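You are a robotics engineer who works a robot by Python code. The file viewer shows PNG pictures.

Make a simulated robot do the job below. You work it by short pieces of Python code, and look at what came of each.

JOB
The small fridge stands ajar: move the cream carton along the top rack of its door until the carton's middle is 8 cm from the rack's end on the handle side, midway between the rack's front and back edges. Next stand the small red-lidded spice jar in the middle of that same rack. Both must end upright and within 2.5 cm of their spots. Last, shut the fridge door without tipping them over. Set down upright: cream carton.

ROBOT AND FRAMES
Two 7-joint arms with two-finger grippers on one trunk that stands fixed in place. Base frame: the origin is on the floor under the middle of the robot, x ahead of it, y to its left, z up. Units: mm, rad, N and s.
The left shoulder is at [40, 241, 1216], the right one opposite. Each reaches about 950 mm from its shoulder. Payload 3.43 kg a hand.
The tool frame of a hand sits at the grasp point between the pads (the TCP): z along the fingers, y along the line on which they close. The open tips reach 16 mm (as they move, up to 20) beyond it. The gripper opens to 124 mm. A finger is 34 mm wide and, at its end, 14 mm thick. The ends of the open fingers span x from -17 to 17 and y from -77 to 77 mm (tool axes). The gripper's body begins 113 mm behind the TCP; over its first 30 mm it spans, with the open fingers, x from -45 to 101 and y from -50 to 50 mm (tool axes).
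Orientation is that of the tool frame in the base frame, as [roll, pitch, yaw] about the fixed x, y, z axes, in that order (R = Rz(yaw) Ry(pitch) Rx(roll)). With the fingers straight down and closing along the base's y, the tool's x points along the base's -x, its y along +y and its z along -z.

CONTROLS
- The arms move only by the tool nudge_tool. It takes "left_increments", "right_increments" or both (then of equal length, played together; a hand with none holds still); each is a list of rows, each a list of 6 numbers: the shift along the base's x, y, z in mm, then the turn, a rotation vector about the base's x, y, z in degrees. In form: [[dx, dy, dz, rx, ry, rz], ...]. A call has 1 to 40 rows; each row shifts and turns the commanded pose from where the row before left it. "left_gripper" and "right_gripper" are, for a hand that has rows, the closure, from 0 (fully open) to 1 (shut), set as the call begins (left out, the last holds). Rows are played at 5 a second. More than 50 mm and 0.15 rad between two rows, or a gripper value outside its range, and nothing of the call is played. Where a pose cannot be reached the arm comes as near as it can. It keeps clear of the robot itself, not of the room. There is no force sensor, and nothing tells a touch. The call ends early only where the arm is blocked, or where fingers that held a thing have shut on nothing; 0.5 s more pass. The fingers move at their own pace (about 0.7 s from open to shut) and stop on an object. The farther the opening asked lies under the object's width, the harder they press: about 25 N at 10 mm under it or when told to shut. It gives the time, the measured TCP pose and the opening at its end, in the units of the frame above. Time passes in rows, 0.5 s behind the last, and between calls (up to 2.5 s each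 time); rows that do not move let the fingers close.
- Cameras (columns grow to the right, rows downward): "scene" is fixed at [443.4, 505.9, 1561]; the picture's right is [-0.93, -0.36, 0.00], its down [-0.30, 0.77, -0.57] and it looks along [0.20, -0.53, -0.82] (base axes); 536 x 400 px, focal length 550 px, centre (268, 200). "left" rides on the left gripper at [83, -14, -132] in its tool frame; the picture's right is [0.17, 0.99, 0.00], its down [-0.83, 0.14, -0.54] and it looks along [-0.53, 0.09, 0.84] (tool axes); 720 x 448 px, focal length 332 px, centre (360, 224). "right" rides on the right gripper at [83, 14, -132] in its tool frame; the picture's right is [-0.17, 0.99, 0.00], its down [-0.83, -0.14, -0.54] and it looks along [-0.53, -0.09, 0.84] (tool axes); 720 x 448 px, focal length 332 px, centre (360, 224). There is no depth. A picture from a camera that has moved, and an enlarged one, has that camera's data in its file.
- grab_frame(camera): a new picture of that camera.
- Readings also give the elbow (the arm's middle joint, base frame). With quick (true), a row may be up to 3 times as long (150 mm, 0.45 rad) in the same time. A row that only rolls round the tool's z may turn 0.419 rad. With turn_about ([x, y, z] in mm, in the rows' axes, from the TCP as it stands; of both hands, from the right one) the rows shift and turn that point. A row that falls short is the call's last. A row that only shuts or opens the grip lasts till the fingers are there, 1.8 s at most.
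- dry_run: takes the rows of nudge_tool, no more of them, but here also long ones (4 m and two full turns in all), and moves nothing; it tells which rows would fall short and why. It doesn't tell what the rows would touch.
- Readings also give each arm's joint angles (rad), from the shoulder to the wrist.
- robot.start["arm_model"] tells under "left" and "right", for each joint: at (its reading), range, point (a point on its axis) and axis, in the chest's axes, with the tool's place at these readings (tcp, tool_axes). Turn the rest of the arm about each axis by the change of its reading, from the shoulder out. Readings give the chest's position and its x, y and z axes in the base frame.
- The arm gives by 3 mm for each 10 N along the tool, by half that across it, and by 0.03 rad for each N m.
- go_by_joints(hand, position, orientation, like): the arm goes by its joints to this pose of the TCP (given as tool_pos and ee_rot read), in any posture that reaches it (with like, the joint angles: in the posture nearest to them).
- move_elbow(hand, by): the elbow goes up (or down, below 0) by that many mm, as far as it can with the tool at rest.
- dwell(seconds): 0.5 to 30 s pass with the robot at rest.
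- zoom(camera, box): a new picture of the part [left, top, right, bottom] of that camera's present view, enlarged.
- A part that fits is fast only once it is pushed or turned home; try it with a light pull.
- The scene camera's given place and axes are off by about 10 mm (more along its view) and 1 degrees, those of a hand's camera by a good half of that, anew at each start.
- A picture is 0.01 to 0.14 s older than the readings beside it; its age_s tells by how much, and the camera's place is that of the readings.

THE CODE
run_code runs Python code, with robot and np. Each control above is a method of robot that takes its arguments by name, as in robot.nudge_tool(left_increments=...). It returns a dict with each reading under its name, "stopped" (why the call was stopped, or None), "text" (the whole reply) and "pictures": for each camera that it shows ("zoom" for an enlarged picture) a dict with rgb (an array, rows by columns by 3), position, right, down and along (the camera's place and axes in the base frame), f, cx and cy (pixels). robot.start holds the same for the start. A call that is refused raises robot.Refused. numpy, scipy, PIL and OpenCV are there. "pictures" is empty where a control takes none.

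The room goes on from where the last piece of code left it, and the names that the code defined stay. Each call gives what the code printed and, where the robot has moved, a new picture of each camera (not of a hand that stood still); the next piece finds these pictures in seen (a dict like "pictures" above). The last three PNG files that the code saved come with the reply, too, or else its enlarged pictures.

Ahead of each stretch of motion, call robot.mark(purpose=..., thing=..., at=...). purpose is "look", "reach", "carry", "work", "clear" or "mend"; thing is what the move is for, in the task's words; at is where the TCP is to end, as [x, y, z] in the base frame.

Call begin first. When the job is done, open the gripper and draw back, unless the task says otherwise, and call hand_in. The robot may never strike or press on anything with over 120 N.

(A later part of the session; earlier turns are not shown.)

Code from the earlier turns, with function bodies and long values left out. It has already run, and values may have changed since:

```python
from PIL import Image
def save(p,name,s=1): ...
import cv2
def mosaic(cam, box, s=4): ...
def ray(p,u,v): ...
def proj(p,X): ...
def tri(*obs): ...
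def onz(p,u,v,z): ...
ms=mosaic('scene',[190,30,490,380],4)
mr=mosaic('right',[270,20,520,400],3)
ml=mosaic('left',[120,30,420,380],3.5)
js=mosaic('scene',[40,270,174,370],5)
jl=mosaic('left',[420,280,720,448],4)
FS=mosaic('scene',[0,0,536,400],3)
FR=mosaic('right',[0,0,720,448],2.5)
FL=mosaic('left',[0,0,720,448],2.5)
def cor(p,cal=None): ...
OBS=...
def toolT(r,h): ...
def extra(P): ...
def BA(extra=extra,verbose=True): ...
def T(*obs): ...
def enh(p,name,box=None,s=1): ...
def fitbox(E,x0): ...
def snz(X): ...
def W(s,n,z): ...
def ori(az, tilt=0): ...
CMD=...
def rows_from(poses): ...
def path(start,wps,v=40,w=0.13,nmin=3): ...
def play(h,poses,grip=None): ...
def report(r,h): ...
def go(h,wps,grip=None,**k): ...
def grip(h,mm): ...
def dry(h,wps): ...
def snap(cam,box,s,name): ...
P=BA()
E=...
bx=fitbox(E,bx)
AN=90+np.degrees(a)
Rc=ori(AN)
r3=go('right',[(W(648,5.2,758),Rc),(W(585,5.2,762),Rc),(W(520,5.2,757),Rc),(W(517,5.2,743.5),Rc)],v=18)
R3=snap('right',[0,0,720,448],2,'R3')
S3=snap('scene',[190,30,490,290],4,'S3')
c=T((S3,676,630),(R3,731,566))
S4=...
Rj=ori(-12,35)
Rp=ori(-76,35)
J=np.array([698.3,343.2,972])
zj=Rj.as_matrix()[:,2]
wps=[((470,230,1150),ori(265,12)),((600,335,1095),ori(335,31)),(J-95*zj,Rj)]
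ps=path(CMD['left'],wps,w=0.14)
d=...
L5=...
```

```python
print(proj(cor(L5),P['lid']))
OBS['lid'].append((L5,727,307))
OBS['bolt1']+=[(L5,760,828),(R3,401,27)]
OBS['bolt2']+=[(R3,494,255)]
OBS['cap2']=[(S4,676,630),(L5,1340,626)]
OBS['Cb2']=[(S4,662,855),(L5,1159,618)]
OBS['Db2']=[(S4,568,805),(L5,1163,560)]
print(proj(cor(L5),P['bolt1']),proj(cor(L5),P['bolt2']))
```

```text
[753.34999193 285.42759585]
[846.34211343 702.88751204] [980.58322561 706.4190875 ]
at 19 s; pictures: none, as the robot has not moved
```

```python
OBS['bolt1'][2]=(L5,834,703)
P=BA()
bx=fitbox(E,bx); print(np.degrees(bx[0]),bx[1:].round(1))
a=bx[0]; es=np.array([np.cos(a),np.sin(a),0]); en=np.array([-np.sin(a),np.cos(a),0])
for k in ['A','B','C','D','Cb','Bb','cap','htop','cap2','Cb2','Db2']: print(k,snz(P[k]))
print('jar base',T((js,416,378),(jl,186,252)))
```

```text
cost 24.315087547349677 {'scene': [3.26, -0.42, -6.52, 0.68, -0.62, -1.04], 'left': [-7.01, -8.62, -1.22, 0.36, -0.19, 0.04], 'right': [-3.33, -5.96, -7.89, -0.33, 0.68, 0.25]} [[-21.8  61.9  -7.5]
 [  5.5  61.8  -7.8]]
htop [ 386.3 -217.6  814.5] [0.9 1.2 3.7] [[1.3, -1.4], [-0.0, 0.8], [0.6, -0.8]]
cap [ 640.2 -114.6  780.3] [0.5 0.8 3. ] [[0.7, 3.3], [-0.5, 1.0], [-0.1, -0.0]]
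A [ 662.6 -144.8  768.8] [0.5 0.7 2.8] [[0.2, -2.5], [-1.8, 1.0], [-0.4, -0.6]]
B [ 608.6 -134.5  768.9] [0.5 0.6 2.8] [[0.8, -1.6], [-0.3, 0.7], [0.1, -0.5]]
C [618.8 -82.7 768.7] [0.5 0.6 2.8] [[-2.3, -1.1], [-0.1, 0.3], [0.1, 0.2]]
D [672.4 -92.2 768.8] [0.5 0.7 2.9] [[-3.0, 1.0], [-0.6, 0.6], [-0.2, 0.0]]
Cb [619.1 -83.  649.1] [0.5 0.6 3.2] [[-1.0, 0.7], [0.2, -0.0], [1.0, 0.3], [-0.4, 0.1]]
Bb [ 608.9 -134.3  650. ] [0.8 0.8 3.8] [[2.9, -2.8], [-0.0, -1.1]]
ctr [ 879.3 -288.1  907.8] [3.  1.8 3.5] [[-0.4, 0.9], [0.2, -0.3], [-0.4, 0.3]]
T1 [ 6.775e+02  1.124e+02 -1.000e-01] [1.9 2.  1. ] [[-0.1, -0.4], [1.9, 0.3], [-1.7, -0.8]]
T2 [ 386.5 -682.8   -0. ] [2.4 3.  1. ] [[0.8, 0.1], [-0.7, -0.2]]
T3 [ 4.286e+02  6.561e+02 -1.000e-01] [2.1 2.6 1. ] [[1.0, -0.1], [-1.3, -0.1]]
T5 [ 6.2090e+02 -1.1951e+03  1.0000e+00] [4.1 6.3 5. ] [[-1.1, 2.4], [-0.5, 0.2]]
h1 [575.5 389.7 395.4] [3.5 4.7 9.5] [[0.1, 0.4], [-0.0, -0.5]]
h2 [490.3 571.4 400.5] [2.8 6.4 9.1] [[-0.4, -1.1], [0.1, 1.5]]
h3 [571.6 386.3 507.8] [3.1 4.2 7.6] [[0.0, 0.1], [-0.0, -0.1]]
h4 [489.  570.  507.9] [2.6 5.7 7.4] [[-0.3, -0.9], [0.0, 1.2]]
h5 [573.3 387.7 650.6] [2.8 3.6 5.6] [[-0.0, -0.1], [0.0, 0.1]]
d1 [872.7 142.3 187.2] [ 9.3  3.3 16.8] [[0.2, 0.7], [-0.0, -0.8]]
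d2 [852.1 133.7 163.3] [ 9.1  3.2 17.2] [[-0.1, -0.4], [0.0, 0.5]]
mw [863.6 264.3 923.6] [2.  1.3 3.2] [[0.3, 0.2], [-0.2, 0.3], [0.3, -0.2]]
mwh [961.6 -41.3 964.4] [2.5 1.4 3.3] [[0.7, -1.5], [-0.5, 0.0], [1.1, 0.1]]
lid [ 697.8  349.7 1009. ] [1.5 0.6 3.3] [[-0.2, 2.0], [-0.2, 0.3], [0.1, -0.0]]
fl [712.7 262.   11.3] [ 7.1  5.1 19.9] [[-0.0, -0.0], [0.0, 0.0]]
knob [ 883.8 -105.4  770.3] [6.3 1.5 5.8] [[0.0, -0.6], [0.1, 0.5]]
bolt1 [225.8  96.6  49.6] [1.7 1.5 5.8] [[1.4, -0.9], [1.0, 0.2], [0.8, -0.2], [-1.3, 0.9]]
bolt2 [ 196.5 -145.5   56.3] [3.6 2.1 9.5] [[1.2, 0.0], [0.3, -1.6], [-1.2, -0.3]]
cap2 [508.8 -87.8 783.9] [1.4 4.8 6.1] [[0.4, 1.8], [0.2, -0.2]]
Cb2 [488.  -58.8 649.4] [1.7 5.2 8.2] [[-0.0, -0.2], [-0.0, 0.0]]
Db2 [538.8 -67.8 649.6] [1.4 5.7 8.8] [[0.1, 0.9], [0.1, -0.1]]
[ 0.   1.   1.1 -0.   1.5  1.4 -0.  -0.1  0.8  0.6  2.9  0.5  0.5  0.9
 -0.5 -0.2 -0.7 -3.1 -0.2  0.2 -0.3 -0.6 -1.7 -2.4 -2.5 -0.2 -0.4 -0.4
  0.1  0.   1.6  0.2 -0.9  1.2  0.8 -0.5 -0.3 -1.5  0.2]
-10.458275847942694 [432.9 866.6 -45.1  54.6 649.1 719. ]
A [677.9 -22.1 768.8]
B [622.9 -21.8 768.9]
C [623.6  31.  768.7]
D [677.9  31.4 768.8]
Cb [623.8  30.7 649.1]
Bb [623.2 -21.6 650. ]
cap [650.4   3.5 780.3]
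htop [ 419.4 -143.9  814.5]
cap2 [516.3   6.  783.9]
Cb2 [490.6  30.8 649.4]
Db2 [542.2  31.2 649.6]
jar base (array([695.9, 350.4, 911.1]), [1.0, 1.0])
at 19 s; pictures: none, as the robot has not moved
```

```python
J=np.array([697.5,349.8,967.])
robot.mark(purpose='reach',thing='red-lidded spice jar',at=J.round().tolist())
go('left',[(J,Rj)],v=28)
L6a=snap('left',[180,100,540,400],2,'L6a')
r6=grip('left',32)
L6=snap('left',[180,100,540,400],2,'L6')
S6=snap('scene',[20,230,220,400],4,'S6')
```

```text
left t 21.2 stopped None pos [698.3, 349.7, 966.0] err [ 0.8 -0.1 -1. ] [0.05 0.16 0.1 ] open 79.9 elbow [259.1, 523.9, 1142.6] [1.196, 0.96, -1.157, 1.562, -2.36, 1.292, 0.019]
left t 22.1 stopped None pos [698.3, 349.9, 965.7] err [ 0.8  0.1 -1.3] [ 0.05  0.16 -0.02] open 41.6 elbow [259.1, 523.9, 1142.6] [1.196, 0.96, -1.157, 1.562, -2.36, 1.29, 0.019]
at 22 s; pictures: scene, left, L6a.png, L6.png, S6.png
```

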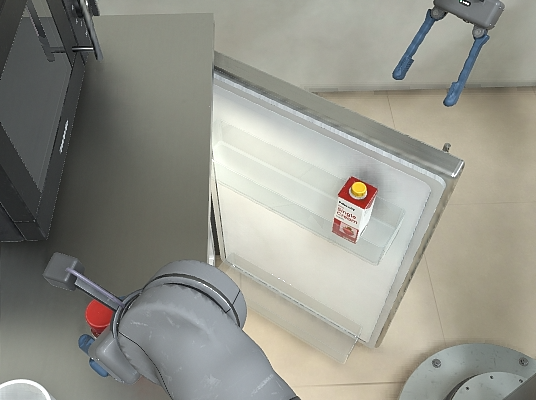

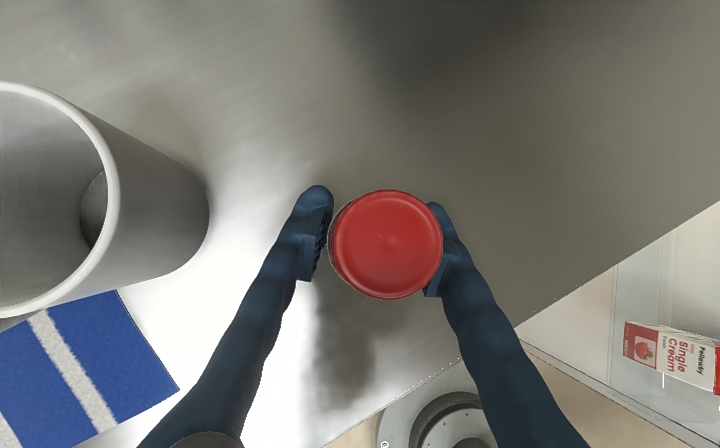

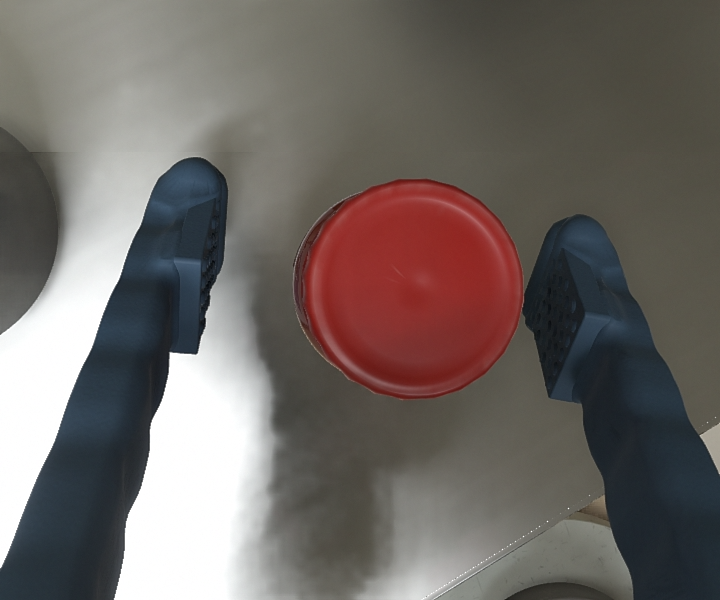

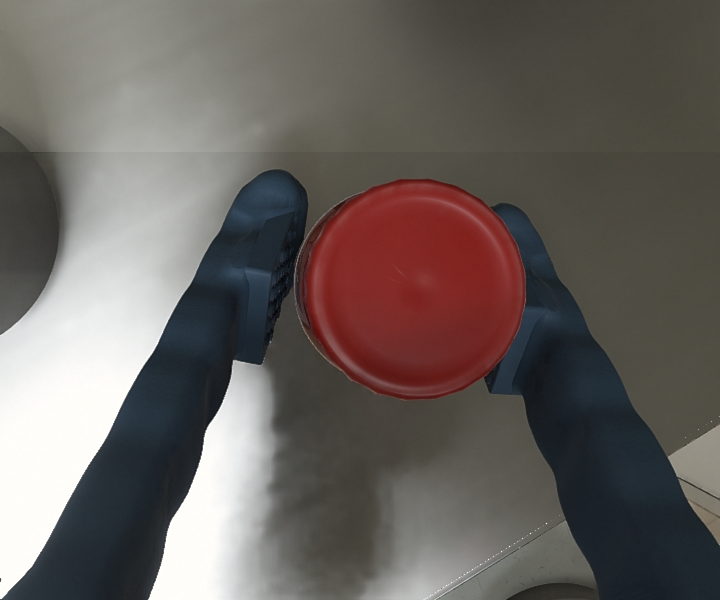

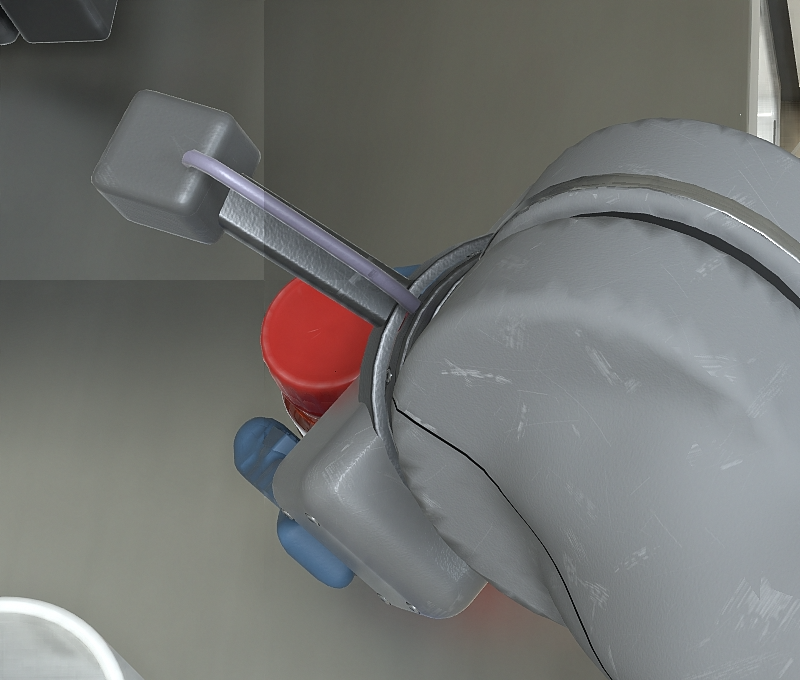

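```python
wps=[(J+[-6,-3,32],Rj),((628,200,1005),ori(-36,35)),((620,30,945),ori(-62,35)),(W(648,18,855),Rp),(W(650,5,800),Rp)]
ps=path(CMD['left'],wps,v=38)
d=robot.dry_run(left_increments=rows_from(ps+[(W(650,5,707),Rp)])); print(len(ps),d['text'])
if 'every row is in reach' in d['text']:
    robot.mark(purpose='carry',thing='red-lidded spice jar',at=W(650,5,708).round().tolist())
    r7=play('left',ps)
    L7=snap('left',[0,0,720,448],2,'L7')
    S7=snap('scene',[190,30,490,290],4,'S7')
```

```text
20 every row is in reach
left t 26.6 stopped None pos [640.5, -112.4, 800.6] err [0.4 0.7 0.6] [0.22 0.03 0.27] open 41.6 elbow [367.2, 252.4, 1056.0] [1.1, 0.115, -1.339, 0.998, -2.021, 1.086, -0.887]
at 27 s; pictures: scene, left, L7.png, S7.png
```

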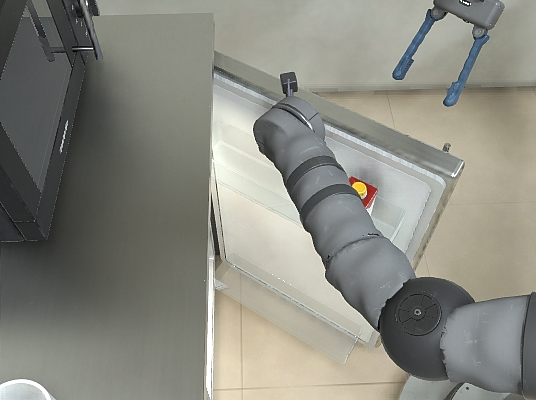

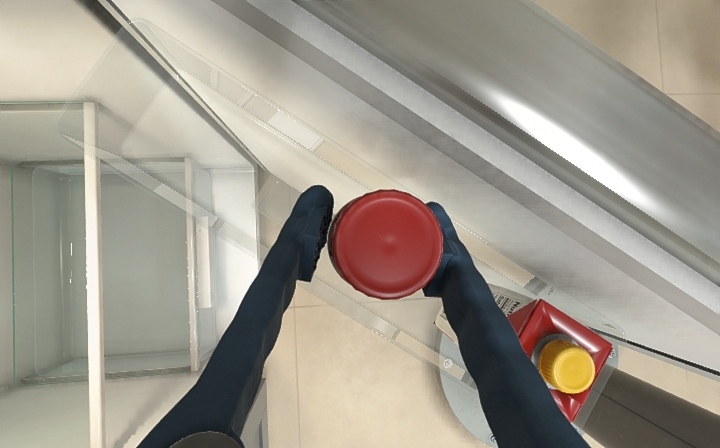

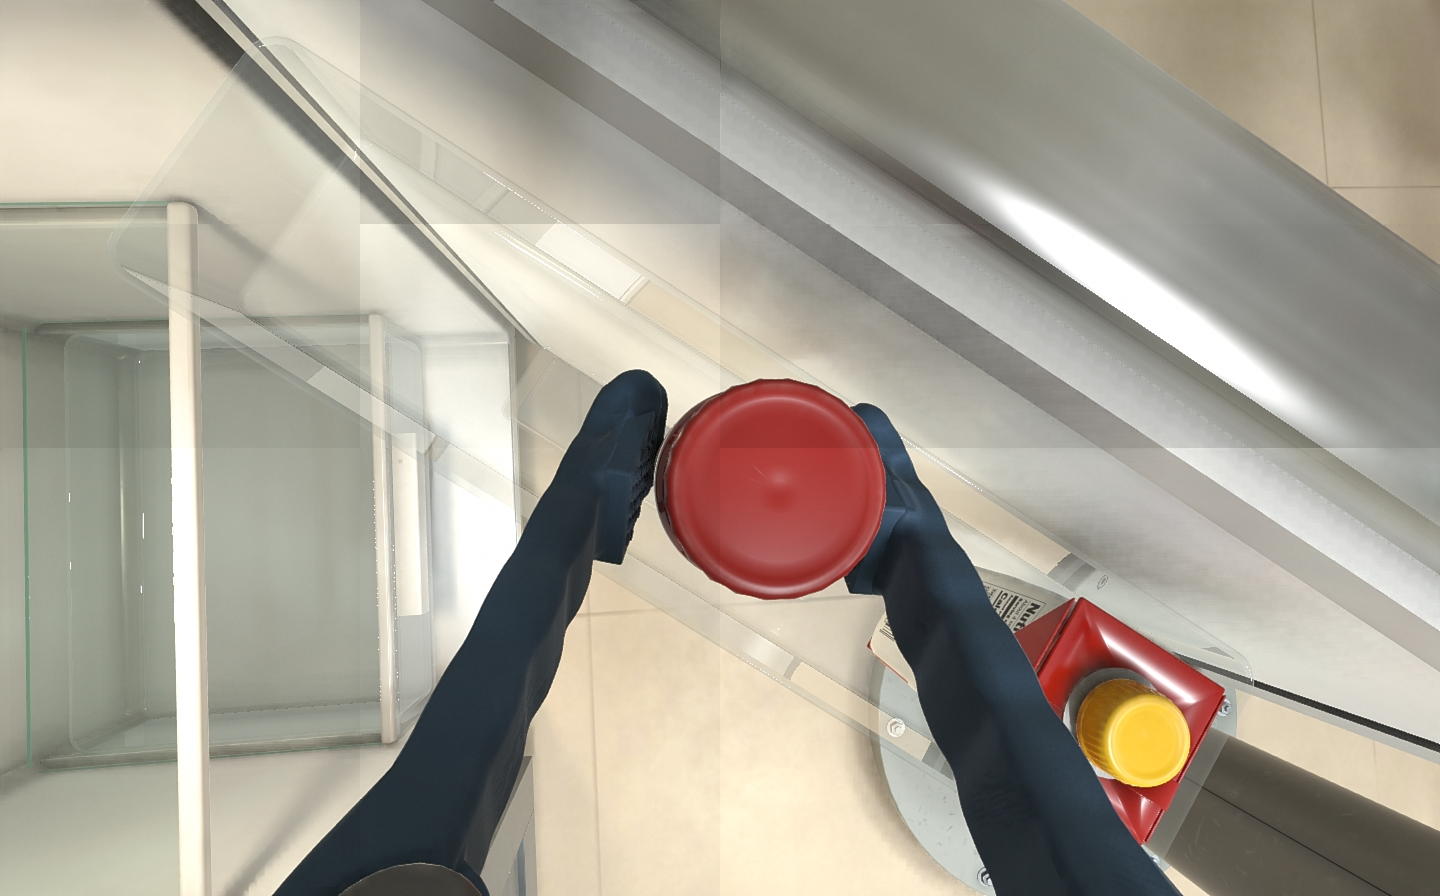

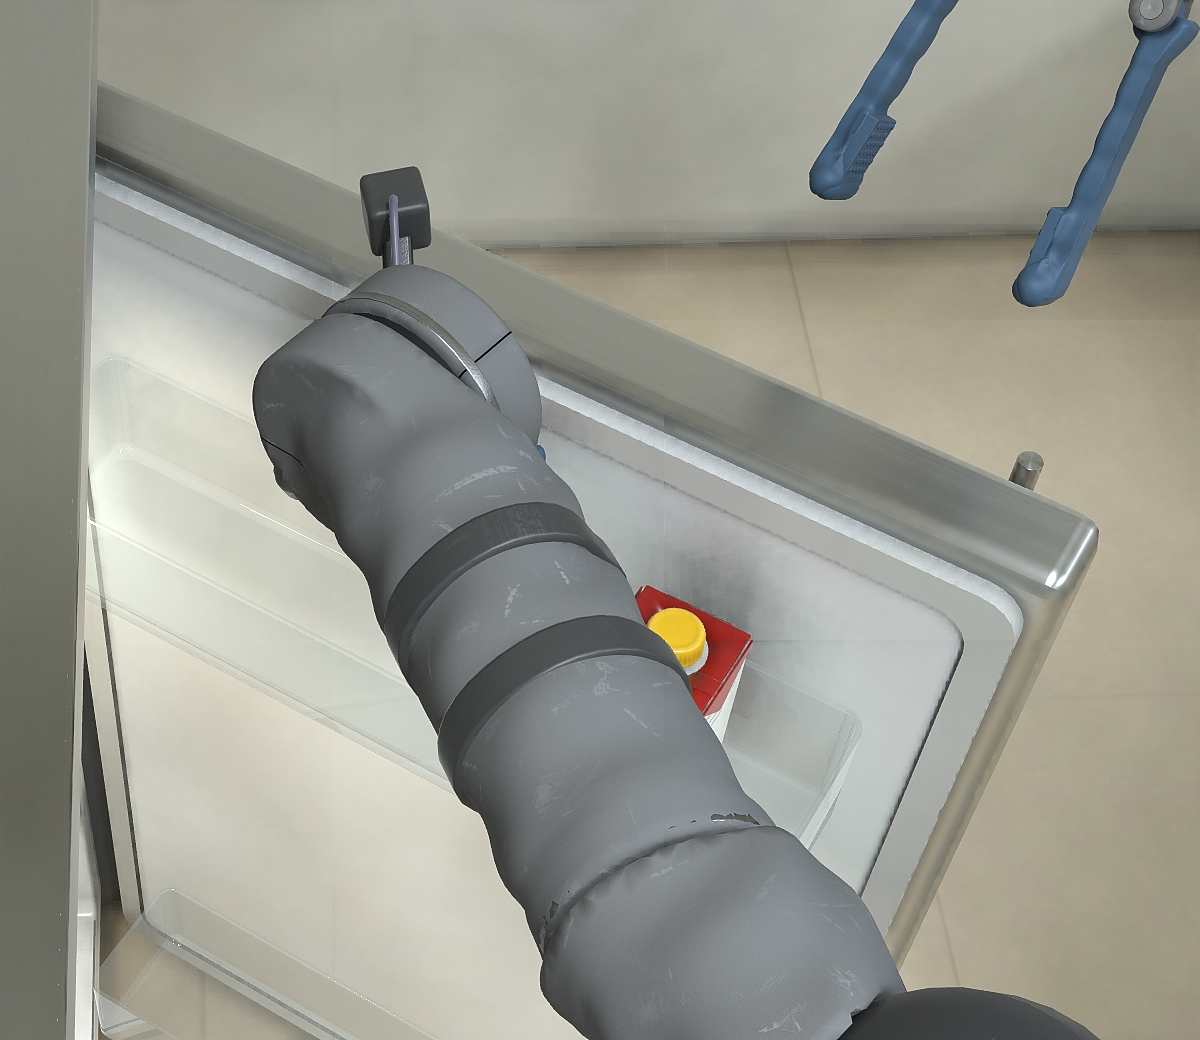

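```python
print(proj(cor(L7),P['cap2']),proj(cor(L7),P['bolt1']),proj(cor(L7),P['T1']),proj(cor(L6a),P['lid']))
OBS['cap2']+=[(L7,1144,740)]
OBS['A2']=[(S4,647,586),(L7,1081,597)]
OBS['B2']=[(S4,752,635),(L7,1226,689)]
OBS['Db2']+=[(L7,866,646)]
OBS['bolt1']+=[(L7,897,728)]
OBS['T1']+=[(L7,591,613)]
OBS['T2']+=[(L7,1327,186)]
OBS['lid']+=[(L6a,415,288)]
def extra2(P):
    return extra(P)+[(P['cap2'][2]-P['cap'][2])/.5,(P['A2'][2]-P['A'][2])/.7,(P['B2'][2]-P['A'][2])/.7,(P['Cb2'][2]-P['Cb'][2])/.7,(P['Db2'][2]-P['Cb'][2])/.7]
P=BA(extra2)
E+=[(L7,'s1','z1',[(160,165),(222,80)]),(L7,'n0','z1',[(510,189),(950,472)]),(L7,'n1','z1',[(306,382),(785,683)])]
bx=fitbox(E,bx); print(np.degrees(bx[0]),bx[1:].round(1))
a=bx[0]; es=np.array([np.cos(a),np.sin(a),0]); en=np.array([-np.sin(a),np.cos(a),0])
print('jar base',T((js,416,378),(jl,186,252)))
print('tcp',snz(r7['left_tool_pos']),'lid',snz(onz(cor(L7),776,488,800.6+P['lid'][2]-965.7)))
```

```text
[1157.47674754  751.42410738] [897.15530607 727.82781456] [590.53875352 613.58249881] [413.80537696 286.45451494]
cost 621.8267877832253 {'scene': [1.67, 0.87, -2.84, 0.73, -0.56, -1.0], 'left': [-6.11, -9.48, 0.58, 0.36, -0.33, 0.0], 'right': [-2.67, -7.01, -6.31, -0.35, 0.59, 0.26]} [[-21.4  61.6  -6.1]
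 [  5.8  61.5  -6.5]]
htop [ 386.4 -217.8  813.1] [0.9 1.2 2.9] [[3.6, -1.9], [-0.4, 1.2], [1.4, -0.9]]
cap [ 640.5 -114.7  778.5] [0.5 0.7 1.9] [[1.3, 3.7], [-0.1, 1.2], [-0.1, 0.1]]
A [ 662.9 -145.3  766.3] [0.5 0.7 1.8] [[0.9, -1.5], [-2.0, 0.5], [-0.2, -0.6]]
B [ 608.7 -134.9  766.5] [0.5 0.6 1.8] [[1.8, -0.6], [-0.5, 0.3], [0.3, -0.6]]
C [619.  -83.  766.3] [0.5 0.5 1.8] [[-1.4, 0.1], [-0.2, -0.2], [0.3, 0.3]]
D [672.7 -92.6 766.3] [0.5 0.6 1.8] [[-2.5, 2.1], [-0.6, 0.2], [-0.1, 0.0]]
Cb [619.3 -83.4 646. ] [0.5 0.6 2.1] [[-0.3, 2.7], [0.1, -0.8], [2.5, -1.0], [0.2, 0.1]]
Bb [ 609.1 -134.8  648.3] [0.8 0.8 3. ] [[3.7, -2.4], [0.1, -1.0]]
ctr [ 879.2 -288.5  906.6] [3.  1.7 2.5] [[-0.1, -0.2], [0.1, 0.2], [-0.0, -0.3]]
T1 [ 6.780e+02  1.107e+02 -1.000e-01] [1.3 1.3 1. ] [[0.2, -0.7], [2.0, 0.7], [-1.2, -0.4], [0.3, 0.0]]
T2 [ 3.856e+02 -6.861e+02  4.000e-01] [1.9 2.1 1. ] [[-1.3, 0.1], [-1.9, -1.3], [-352.0, 1.9]]
T3 [ 4.292e+02  6.528e+02 -1.000e-01] [1.9 2.1 1. ] [[0.7, -0.1], [-1.0, -0.0]]
T5 [ 6.2000e+02 -1.1962e+03  8.0000e-01] [3.4 5.6 4.9] [[-0.8, 2.0], [-0.4, 0.2]]
h1 [575.4 387.5 395.2] [3.5 4.6 9.4] [[0.1, 0.3], [-0.0, -0.4]]
h2 [490.6 568.6 400.1] [2.8 6.2 9. ] [[-0.4, -1.2], [0.1, 1.6]]
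h3 [571.6 384.5 506.9] [3.1 4.1 7.4] [[-0.0, -0.0], [0.0, 0.0]]
h4 [489.3 567.8 506.8] [2.5 5.6 7.3] [[-0.4, -1.0], [0.0, 1.4]]
h5 [573.5 386.5 648.9] [2.7 3.5 5.3] [[-0.0, -0.1], [0.0, 0.2]]
d1 [871.1 139.9 189. ] [ 9.3  3.1 16.6] [[0.2, 0.8], [-0.0, -0.9]]
d2 [850.5 131.3 165.5] [ 9.   3.  17.1] [[-0.1, -0.4], [0.0, 0.4]]
mw [863.8 263.6 921.5] [1.9 1.1 2. ] [[0.4, 0.8], [-0.1, 0.5], [0.0, -0.2]]
mwh [961.6 -41.7 962.8] [2.5 1.2 2.1] [[0.6, -2.0], [-0.4, 0.3], [1.1, -0.4]]
lid [ 698.5  348.8 1007.4] [0.9 0.5 1.8] [[0.5, 1.0], [-1.8, 2.5], [1.2, 0.6], [-0.7, -0.2]]
fl [711.4 258.7  14.7] [ 7.   4.9 19.7] [[-0.0, -0.0], [0.0, 0.0]]
knob [ 883.2 -106.   769.4] [6.2 1.4 5.3] [[0.1, -1.0], [0.1, 0.8]]
bolt1 [225.9  96.7  46.9] [1.6 1.3 4.7] [[2.5, -1.0], [2.8, 0.0], [1.4, 0.2], [-0.5, 0.8], [0.6, 0.6]]
bolt2 [ 198.1 -144.4   59.8] [3.5 2.  8.4] [[1.1, -0.0], [0.6, -1.7], [-1.1, -0.3]]
cap2 [510.2 -90.3 778.5] [0.8 0.7 1.9] [[-0.3, 2.4], [-0.7, -1.5], [0.6, -0.1]]
Cb2 [489.  -59.5 645.9] [1.1 1.5 2.2] [[-0.4, 1.1], [0.2, -0.0]]
Db2 [541.5 -69.1 645.6] [0.8 0.7 2.2] [[-3.4, 0.6], [0.5, -2.0], [1.0, 0.5]]
A2 [ 532.9 -121.2  766. ] [0.9 0.8 1.9] [[-3.1, -2.8], [0.2, 0.1]]
B2 [ 480.1 -112.   766.1] [1.1 0.8 1.9] [[-1.9, -1.7], [0.1, 0.1]]
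[-0.5  0.8  0.9  0.2  1.9  1.9 -0.2  0.   1.  -0.   2.2  0.9  0.7  1.
 -0.2  0.  -0.2 -2.8 -0.1  0.6  0.1 -0.8 -1.9 -2.4 -2.5 -1.  -1.3 -0.5
  0.  -0.1  1.4  0.9 -0.1  1.5  1.2  0.2  0.1 -1.7 -0.  -1.9 -2.2  2.3
  0.9 -1.7 -1. ]
-10.45676005224816 [433.3 867.4 -45.   53.9 646.9 717.3]
jar base (array([696.5, 349.7, 909. ]), [0.5, 0.5])
tcp [650.3   5.7 800.6] lid [653.    5.  842.3]
at 27 s; pictures: none, as the robot has not moved
```

```python
OBS['T2'].pop(); P=BA(extra2,verbose=False); print(P['ctr'],P['Cb'],P['lid'])
robot.mark(purpose='carry',thing='red-lidded spice jar',at=W(649,4.5,704).round().tolist())
r8=go('left',[(W(649,4.5,704),Rp)],v=18)
L8=snap('left',[0,0,720,448],2,'L8')
print(snz(r8['left_tool_pos']))
```

```text
[ 879.62254555 -288.15830174  905.93141904] [619.25214638 -83.25407774 646.08277732] [ 698.6771579   348.97223665 1007.22798645]
left t 28.8 stopped None pos [638.4, -112.9, 705.7] err [-0.6  0.5  1.7] [0.14 0.11 0.09] open 41.6 elbow [351.6, 204.9, 1020.3] [0.984, -0.017, -1.311, 0.675, -1.925, 0.953, -1.121]
[648.3   4.8 705.7]
at 29 s; pictures: scene, left, L8.png
```

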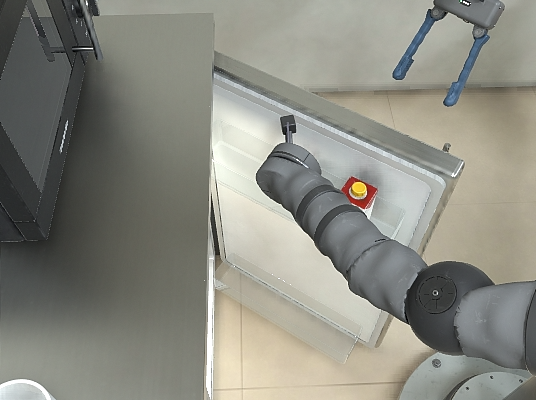

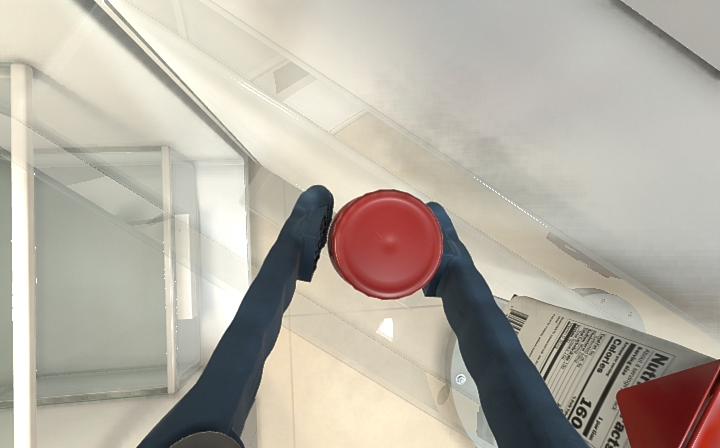

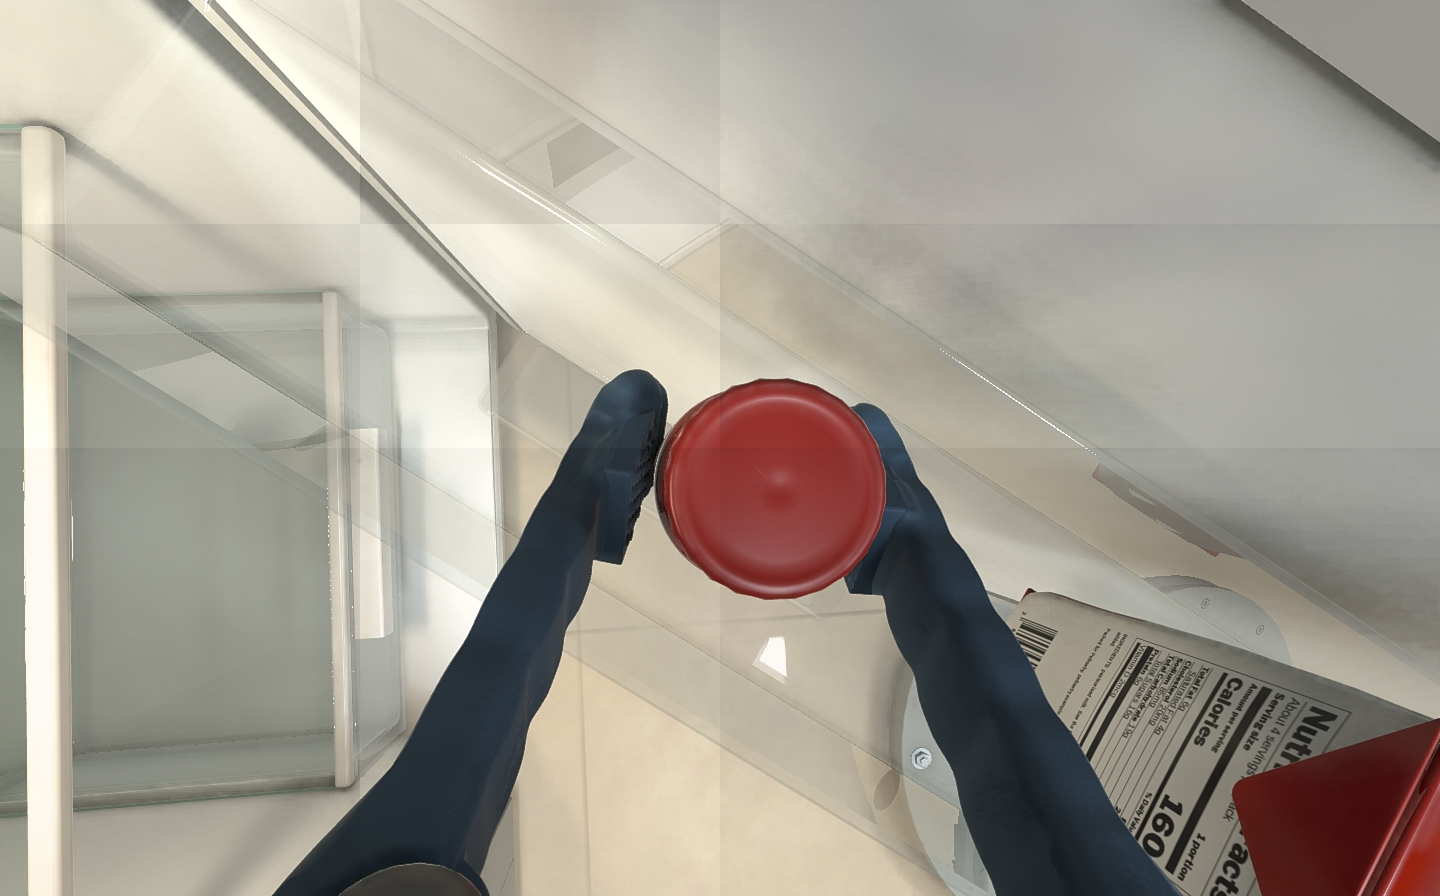

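```python
for z in (642,646,650,654): print(snz(onz(cor(L8),1027,589,z)))
print(snz(P['A2']),snz(P['Db2']))
def lidfit(p):
    im=np.asarray(p['rgb']).astype(int)
    m=((im[...,0]>1.6*im[...,1])&(im[...,0]>70)).astype('uint8'); m[:370]=0;m[605:]=0;m[:,:650]=0;m[:,900:]=0
    c=max(cv2.findContours(m,cv2.RETR_EXTERNAL,cv2.CHAIN_APPROX_NONE)[0],key=cv2.contourArea); return cv2.fitEllipse(c)
print(lidfit(L7),lidfit(L8))
```

```text
[542.1 -22.7 642. ]
[544.4 -22.1 646. ]
[546.8 -21.4 650. ]
[549.1 -20.8 654. ]
[546.2 -22.5 765.9] [545.3  30.  645.8]
((775.0883178710938, 488.6412353515625), (218.12965393066406, 220.83641052246094), 128.05870056152344) ((773.4912719726562, 488.2649230957031), (217.60330200195312, 224.50877380371094), 112.30992126464844)
at 29 s; pictures: none, as the robot has not moved
```

```python
p0=CMD['left'][0]; zp=Rp.as_matrix()[:,2]
park=((460,330,1050),ori(-42,45))
wps=[(p0-45*zp+[0,0,8],Rp),(p0-110*zp+[0,0,20],Rp),((545,130,950),ori(-62,39)),park]
d=robot.dry_run(left_increments=rows_from(path(CMD['left'],wps,v=36))); print(d['text'])
robot.mark(purpose='clear',thing='red-lidded spice jar',at=list(park[0]))
play('left',[CMD['left'],(p0+[0,0,-1],Rp)],grip=62)
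L9=snap('left',[180,100,540,400],2,'L9')
if 'every row is in reach' in d['text']:
    r10=go('left',wps,v=36)
    S10=snap('scene',[190,30,490,290],4,'S10')
    L10=snap('left',[0,0,720,448],2.5,'L10')
```

```text
every row is in reach
left t 29.6 stopped None pos [639.4, -113.0, 702.5] err [ 0.4  0.4 -0.5] [0.14 0.11 0.09] open 61.4 elbow [347.7, 202.2, 1016.4] [0.981, -0.019, -1.309, 0.668, -1.923, 0.949, -1.127]
left t 34.2 stopped None pos [459.2, 331.3, 1050.5] err [-0.8  1.3  0.5] [-0.18  0.2   0.14] open 61.4 elbow [40.0, 610.6, 1238.0] [0.944, 1.677, -0.956, 2.255, -1.611, 0.873, -0.429]
at 34 s; pictures: scene, left, L9.png, S10.png, L10.png
```

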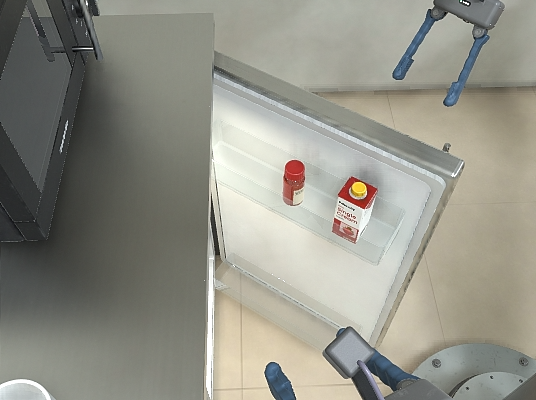

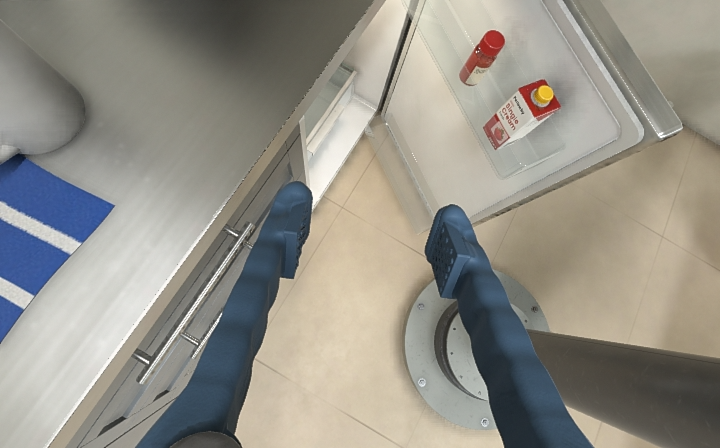

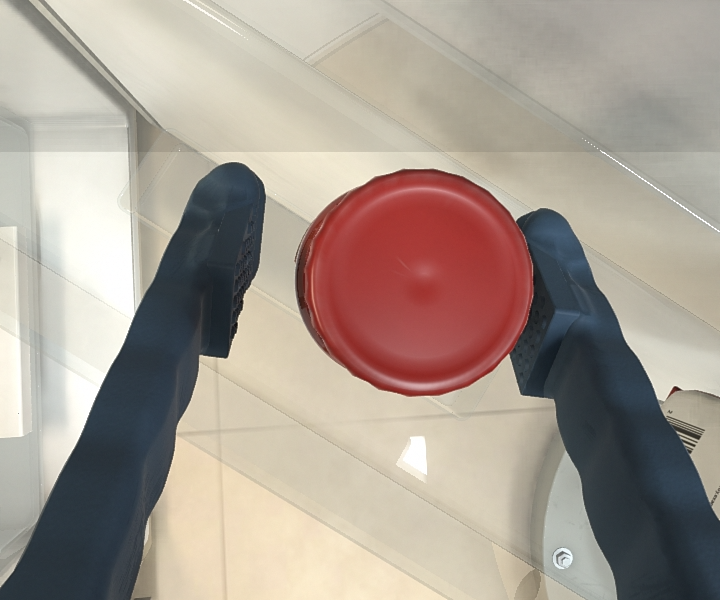

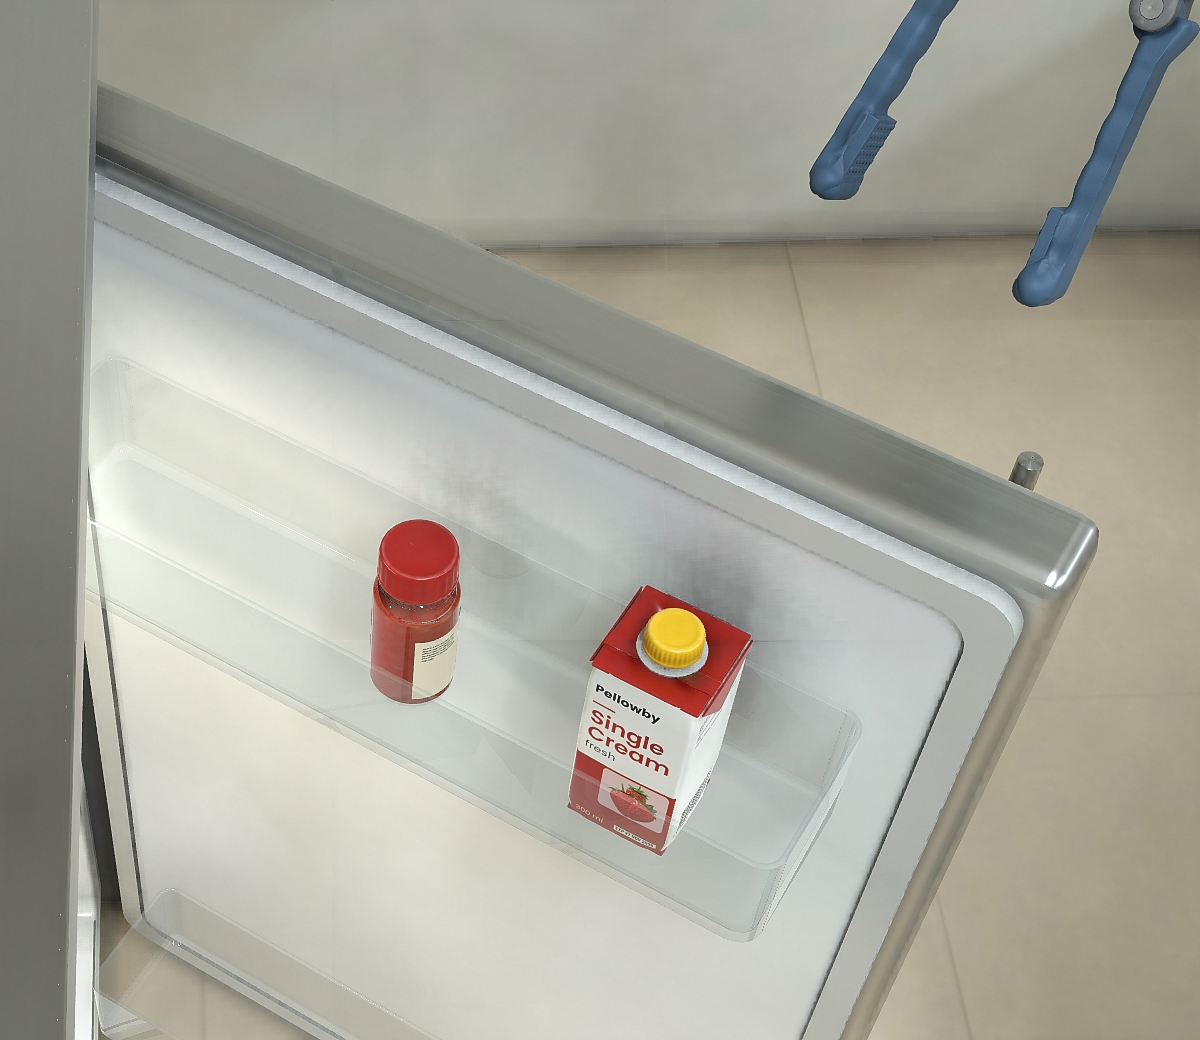

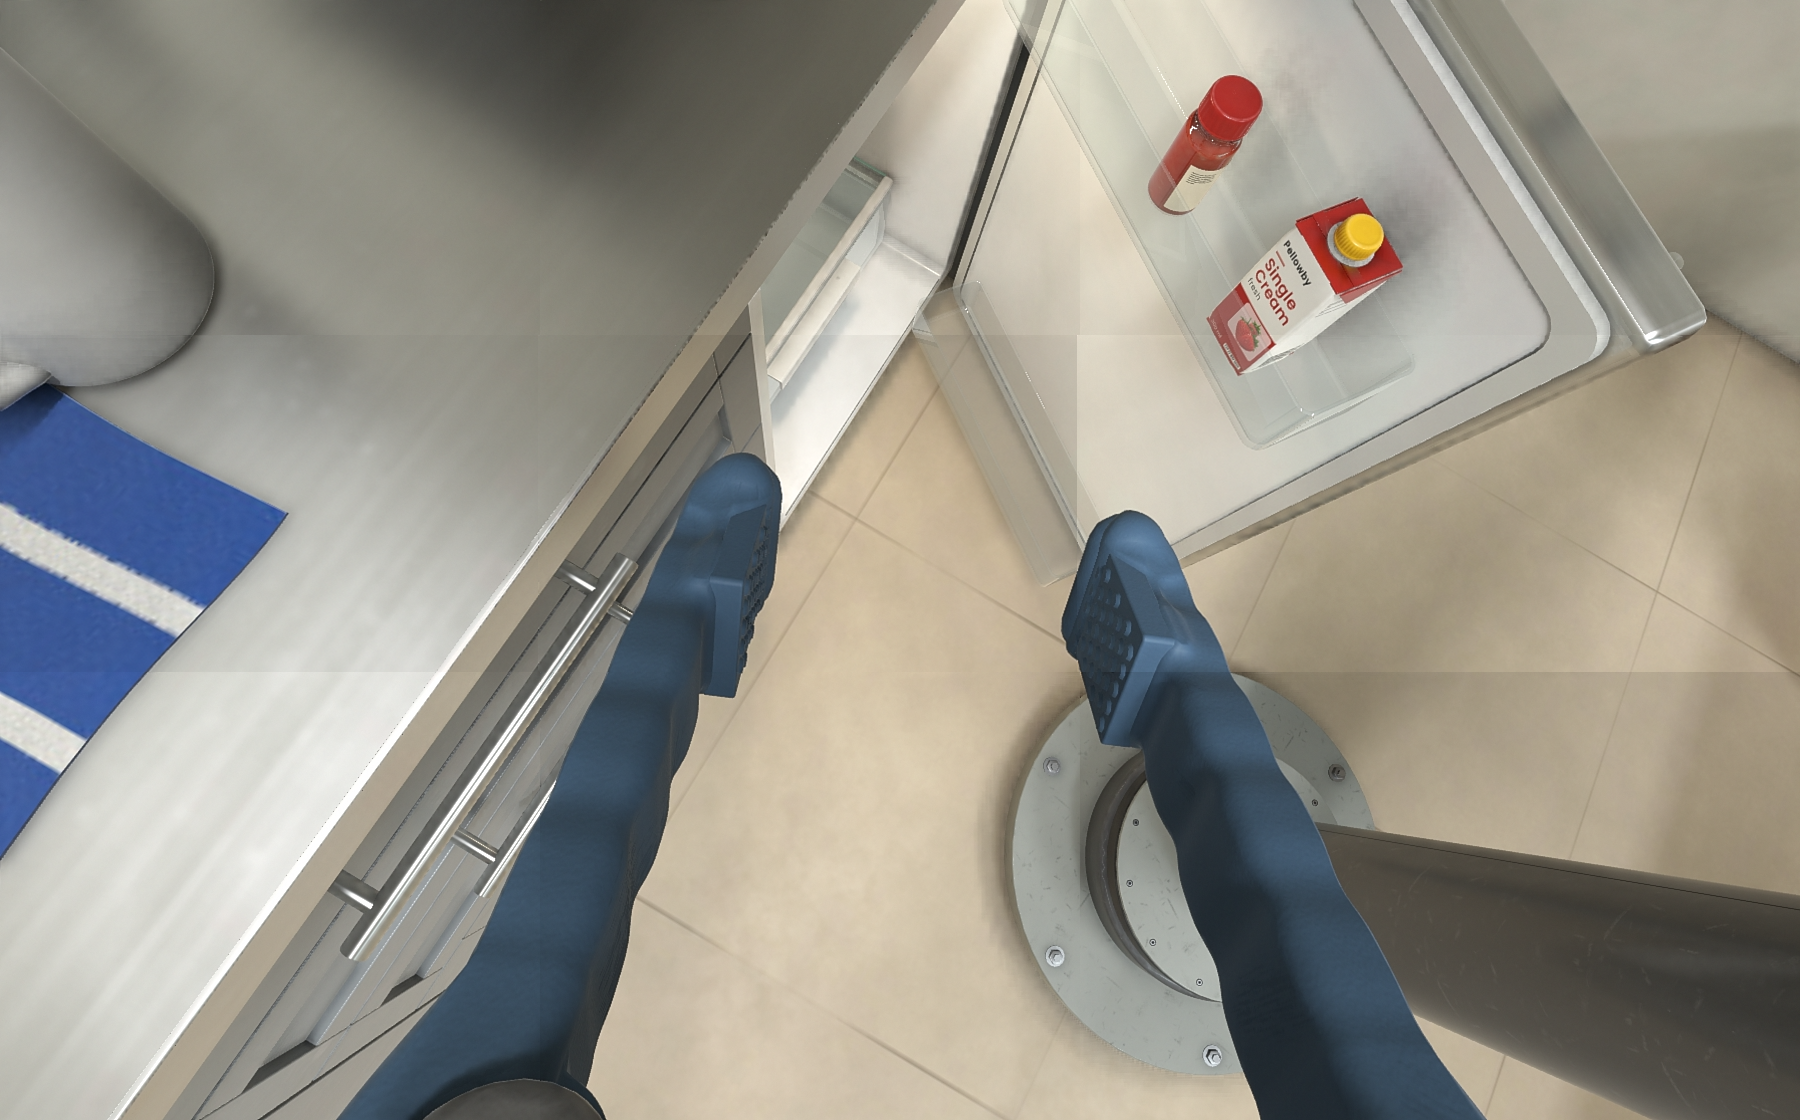

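```python
R10=snap('right',[0,0,720,448],2,'R10')
j=T((S10,420,548),(L10,1237,98));c=T((S10,676,630),(L10,1365,233))
print('jar',snz(j[0]),j[1],'carton',snz(c[0]),c[1],'rack',bx[1:].round(1))
ce=np.array([onz(cor(FS),u,v,906) for u,v in [(641,39),(612,1199)]]+[onz(cor(FL),u,v,906) for u,v in [(560,866),(1200,745),(1790,636)]]+[onz(cor(L5),u,v,906) for u,v in [(1438,194),(600,679)]])
k=np.polyfit(ce[:,1],ce[:,0],1); ac=np.arctan(-k[0]); ec=np.array([np.cos(ac),np.sin(ac),0]); ed=np.array([-np.sin(ac),np.cos(ac),0])
def cdz(X): return np.round([np.dot(X,ec),np.dot(X,ed),X[2]],1)
print(np.degrees(ac),(ce@ec).round(1))
def vline(obs):
    A=[];b=[]
    for p,u,v in obs:
        o,d=ray(cor(p),u,v);m=np.array([-d[1],d[0]]);m/=np.linalg.norm(m);A.append(m);b.append(m@o[:2])
    x=np.linalg.lstsq(np.array(A),np.array(b),rcond=None)[0];return np.r_[x,0],(np.array(A)@x-b).round(1)
v=vline([(FL,955,405),(FL,1003,748),(FR,1183,305),(FR,1531,630),(L10,750,302),(L10,765,455)]);print('front outer edge',cdz(v[0]),v[1])
v=vline([(FL,942,420),(FL,973,735),(L10,760,292),(L10,773,460)]);print('front inner edge',cdz(v[0]),v[1])
x=T((L10,941,275),(L8,488,318),(L7,510,333));print('inner low corner hinge side',cdz(x[0]),x[1])
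v=vline([(L10,941,275),(L10,1020,40),(L8,488,318),(L8,150,0),(L7,510,333),(L7,170,0)]);print('inner edge hinge side',cdz(v[0]),v[1])
print('door outer',snz(T((ms,1088,520),(mr,182,172),(ml,150,203))[0]))
for u,v in [(171,200),(198,1019),(273,1019),(290,200),(204,1022),(252,1022),(203,1052)]:
    X=onz(cor(mr),u,v,833);print((u,v),snz(X),cdz(X))
H1=snap('right',[300,320,420,395],6,'H1') if False else None
Image.fromarray(mr['rgb'][900:1140,130:400]).resize((1080,960),Image.BICUBIC).save('hinge.png')
```

```text
jar [650.8   4.1 747.8] [1.5, 1.5] carton [519.    4.4 780.5] [0.8, 0.8] rack [433.3 867.4 -45.   53.9 646.9 717.3]
24.900961507151823 [676.3 678.7 678.2 675.9 676.1 678.8 680.1]
front outer edge [741.6 -81.    0. ] [-1.5 -2.8  3.6 -0.2  1.9 -0.1]
front inner edge [ 747.9 -103.1    0. ] [ 0.3 -0.3  0.8 -0.8]
inner low corner hinge side [ 747.6 -574.7   46.9] [0.4, 1.1, 0.7]
inner edge hinge side [ 743.3 -573.     0. ] [-3.5  3.2 -2.5  0.7 -1.5  3.5]
door outer [384.2 -99.4 838.1]
(171, 200) [ 396.2 -104.6  833. ] [ 262.5 -314.6  833. ]
(198, 1019) [ 927.9 -105.1  833. ] [ 695.9 -622.7  833. ]
(273, 1019) [927.9 -53.4 833. ] [ 725.9 -580.5  833. ]
(290, 200) [395.4 -56.9 833. ] [ 289.5 -275.2  833. ]
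(204, 1022) [ 931.2 -101.1  833. ] [ 701.  -621.3  833. ]
(252, 1022) [931.3 -67.8 833. ] [ 720.3 -594.2  833. ]
(203, 1052) [ 965.9 -102.4  833. ] [ 728.5 -642.5  833. ]
at 34 s; pictures: R10.png, hinge.png
```

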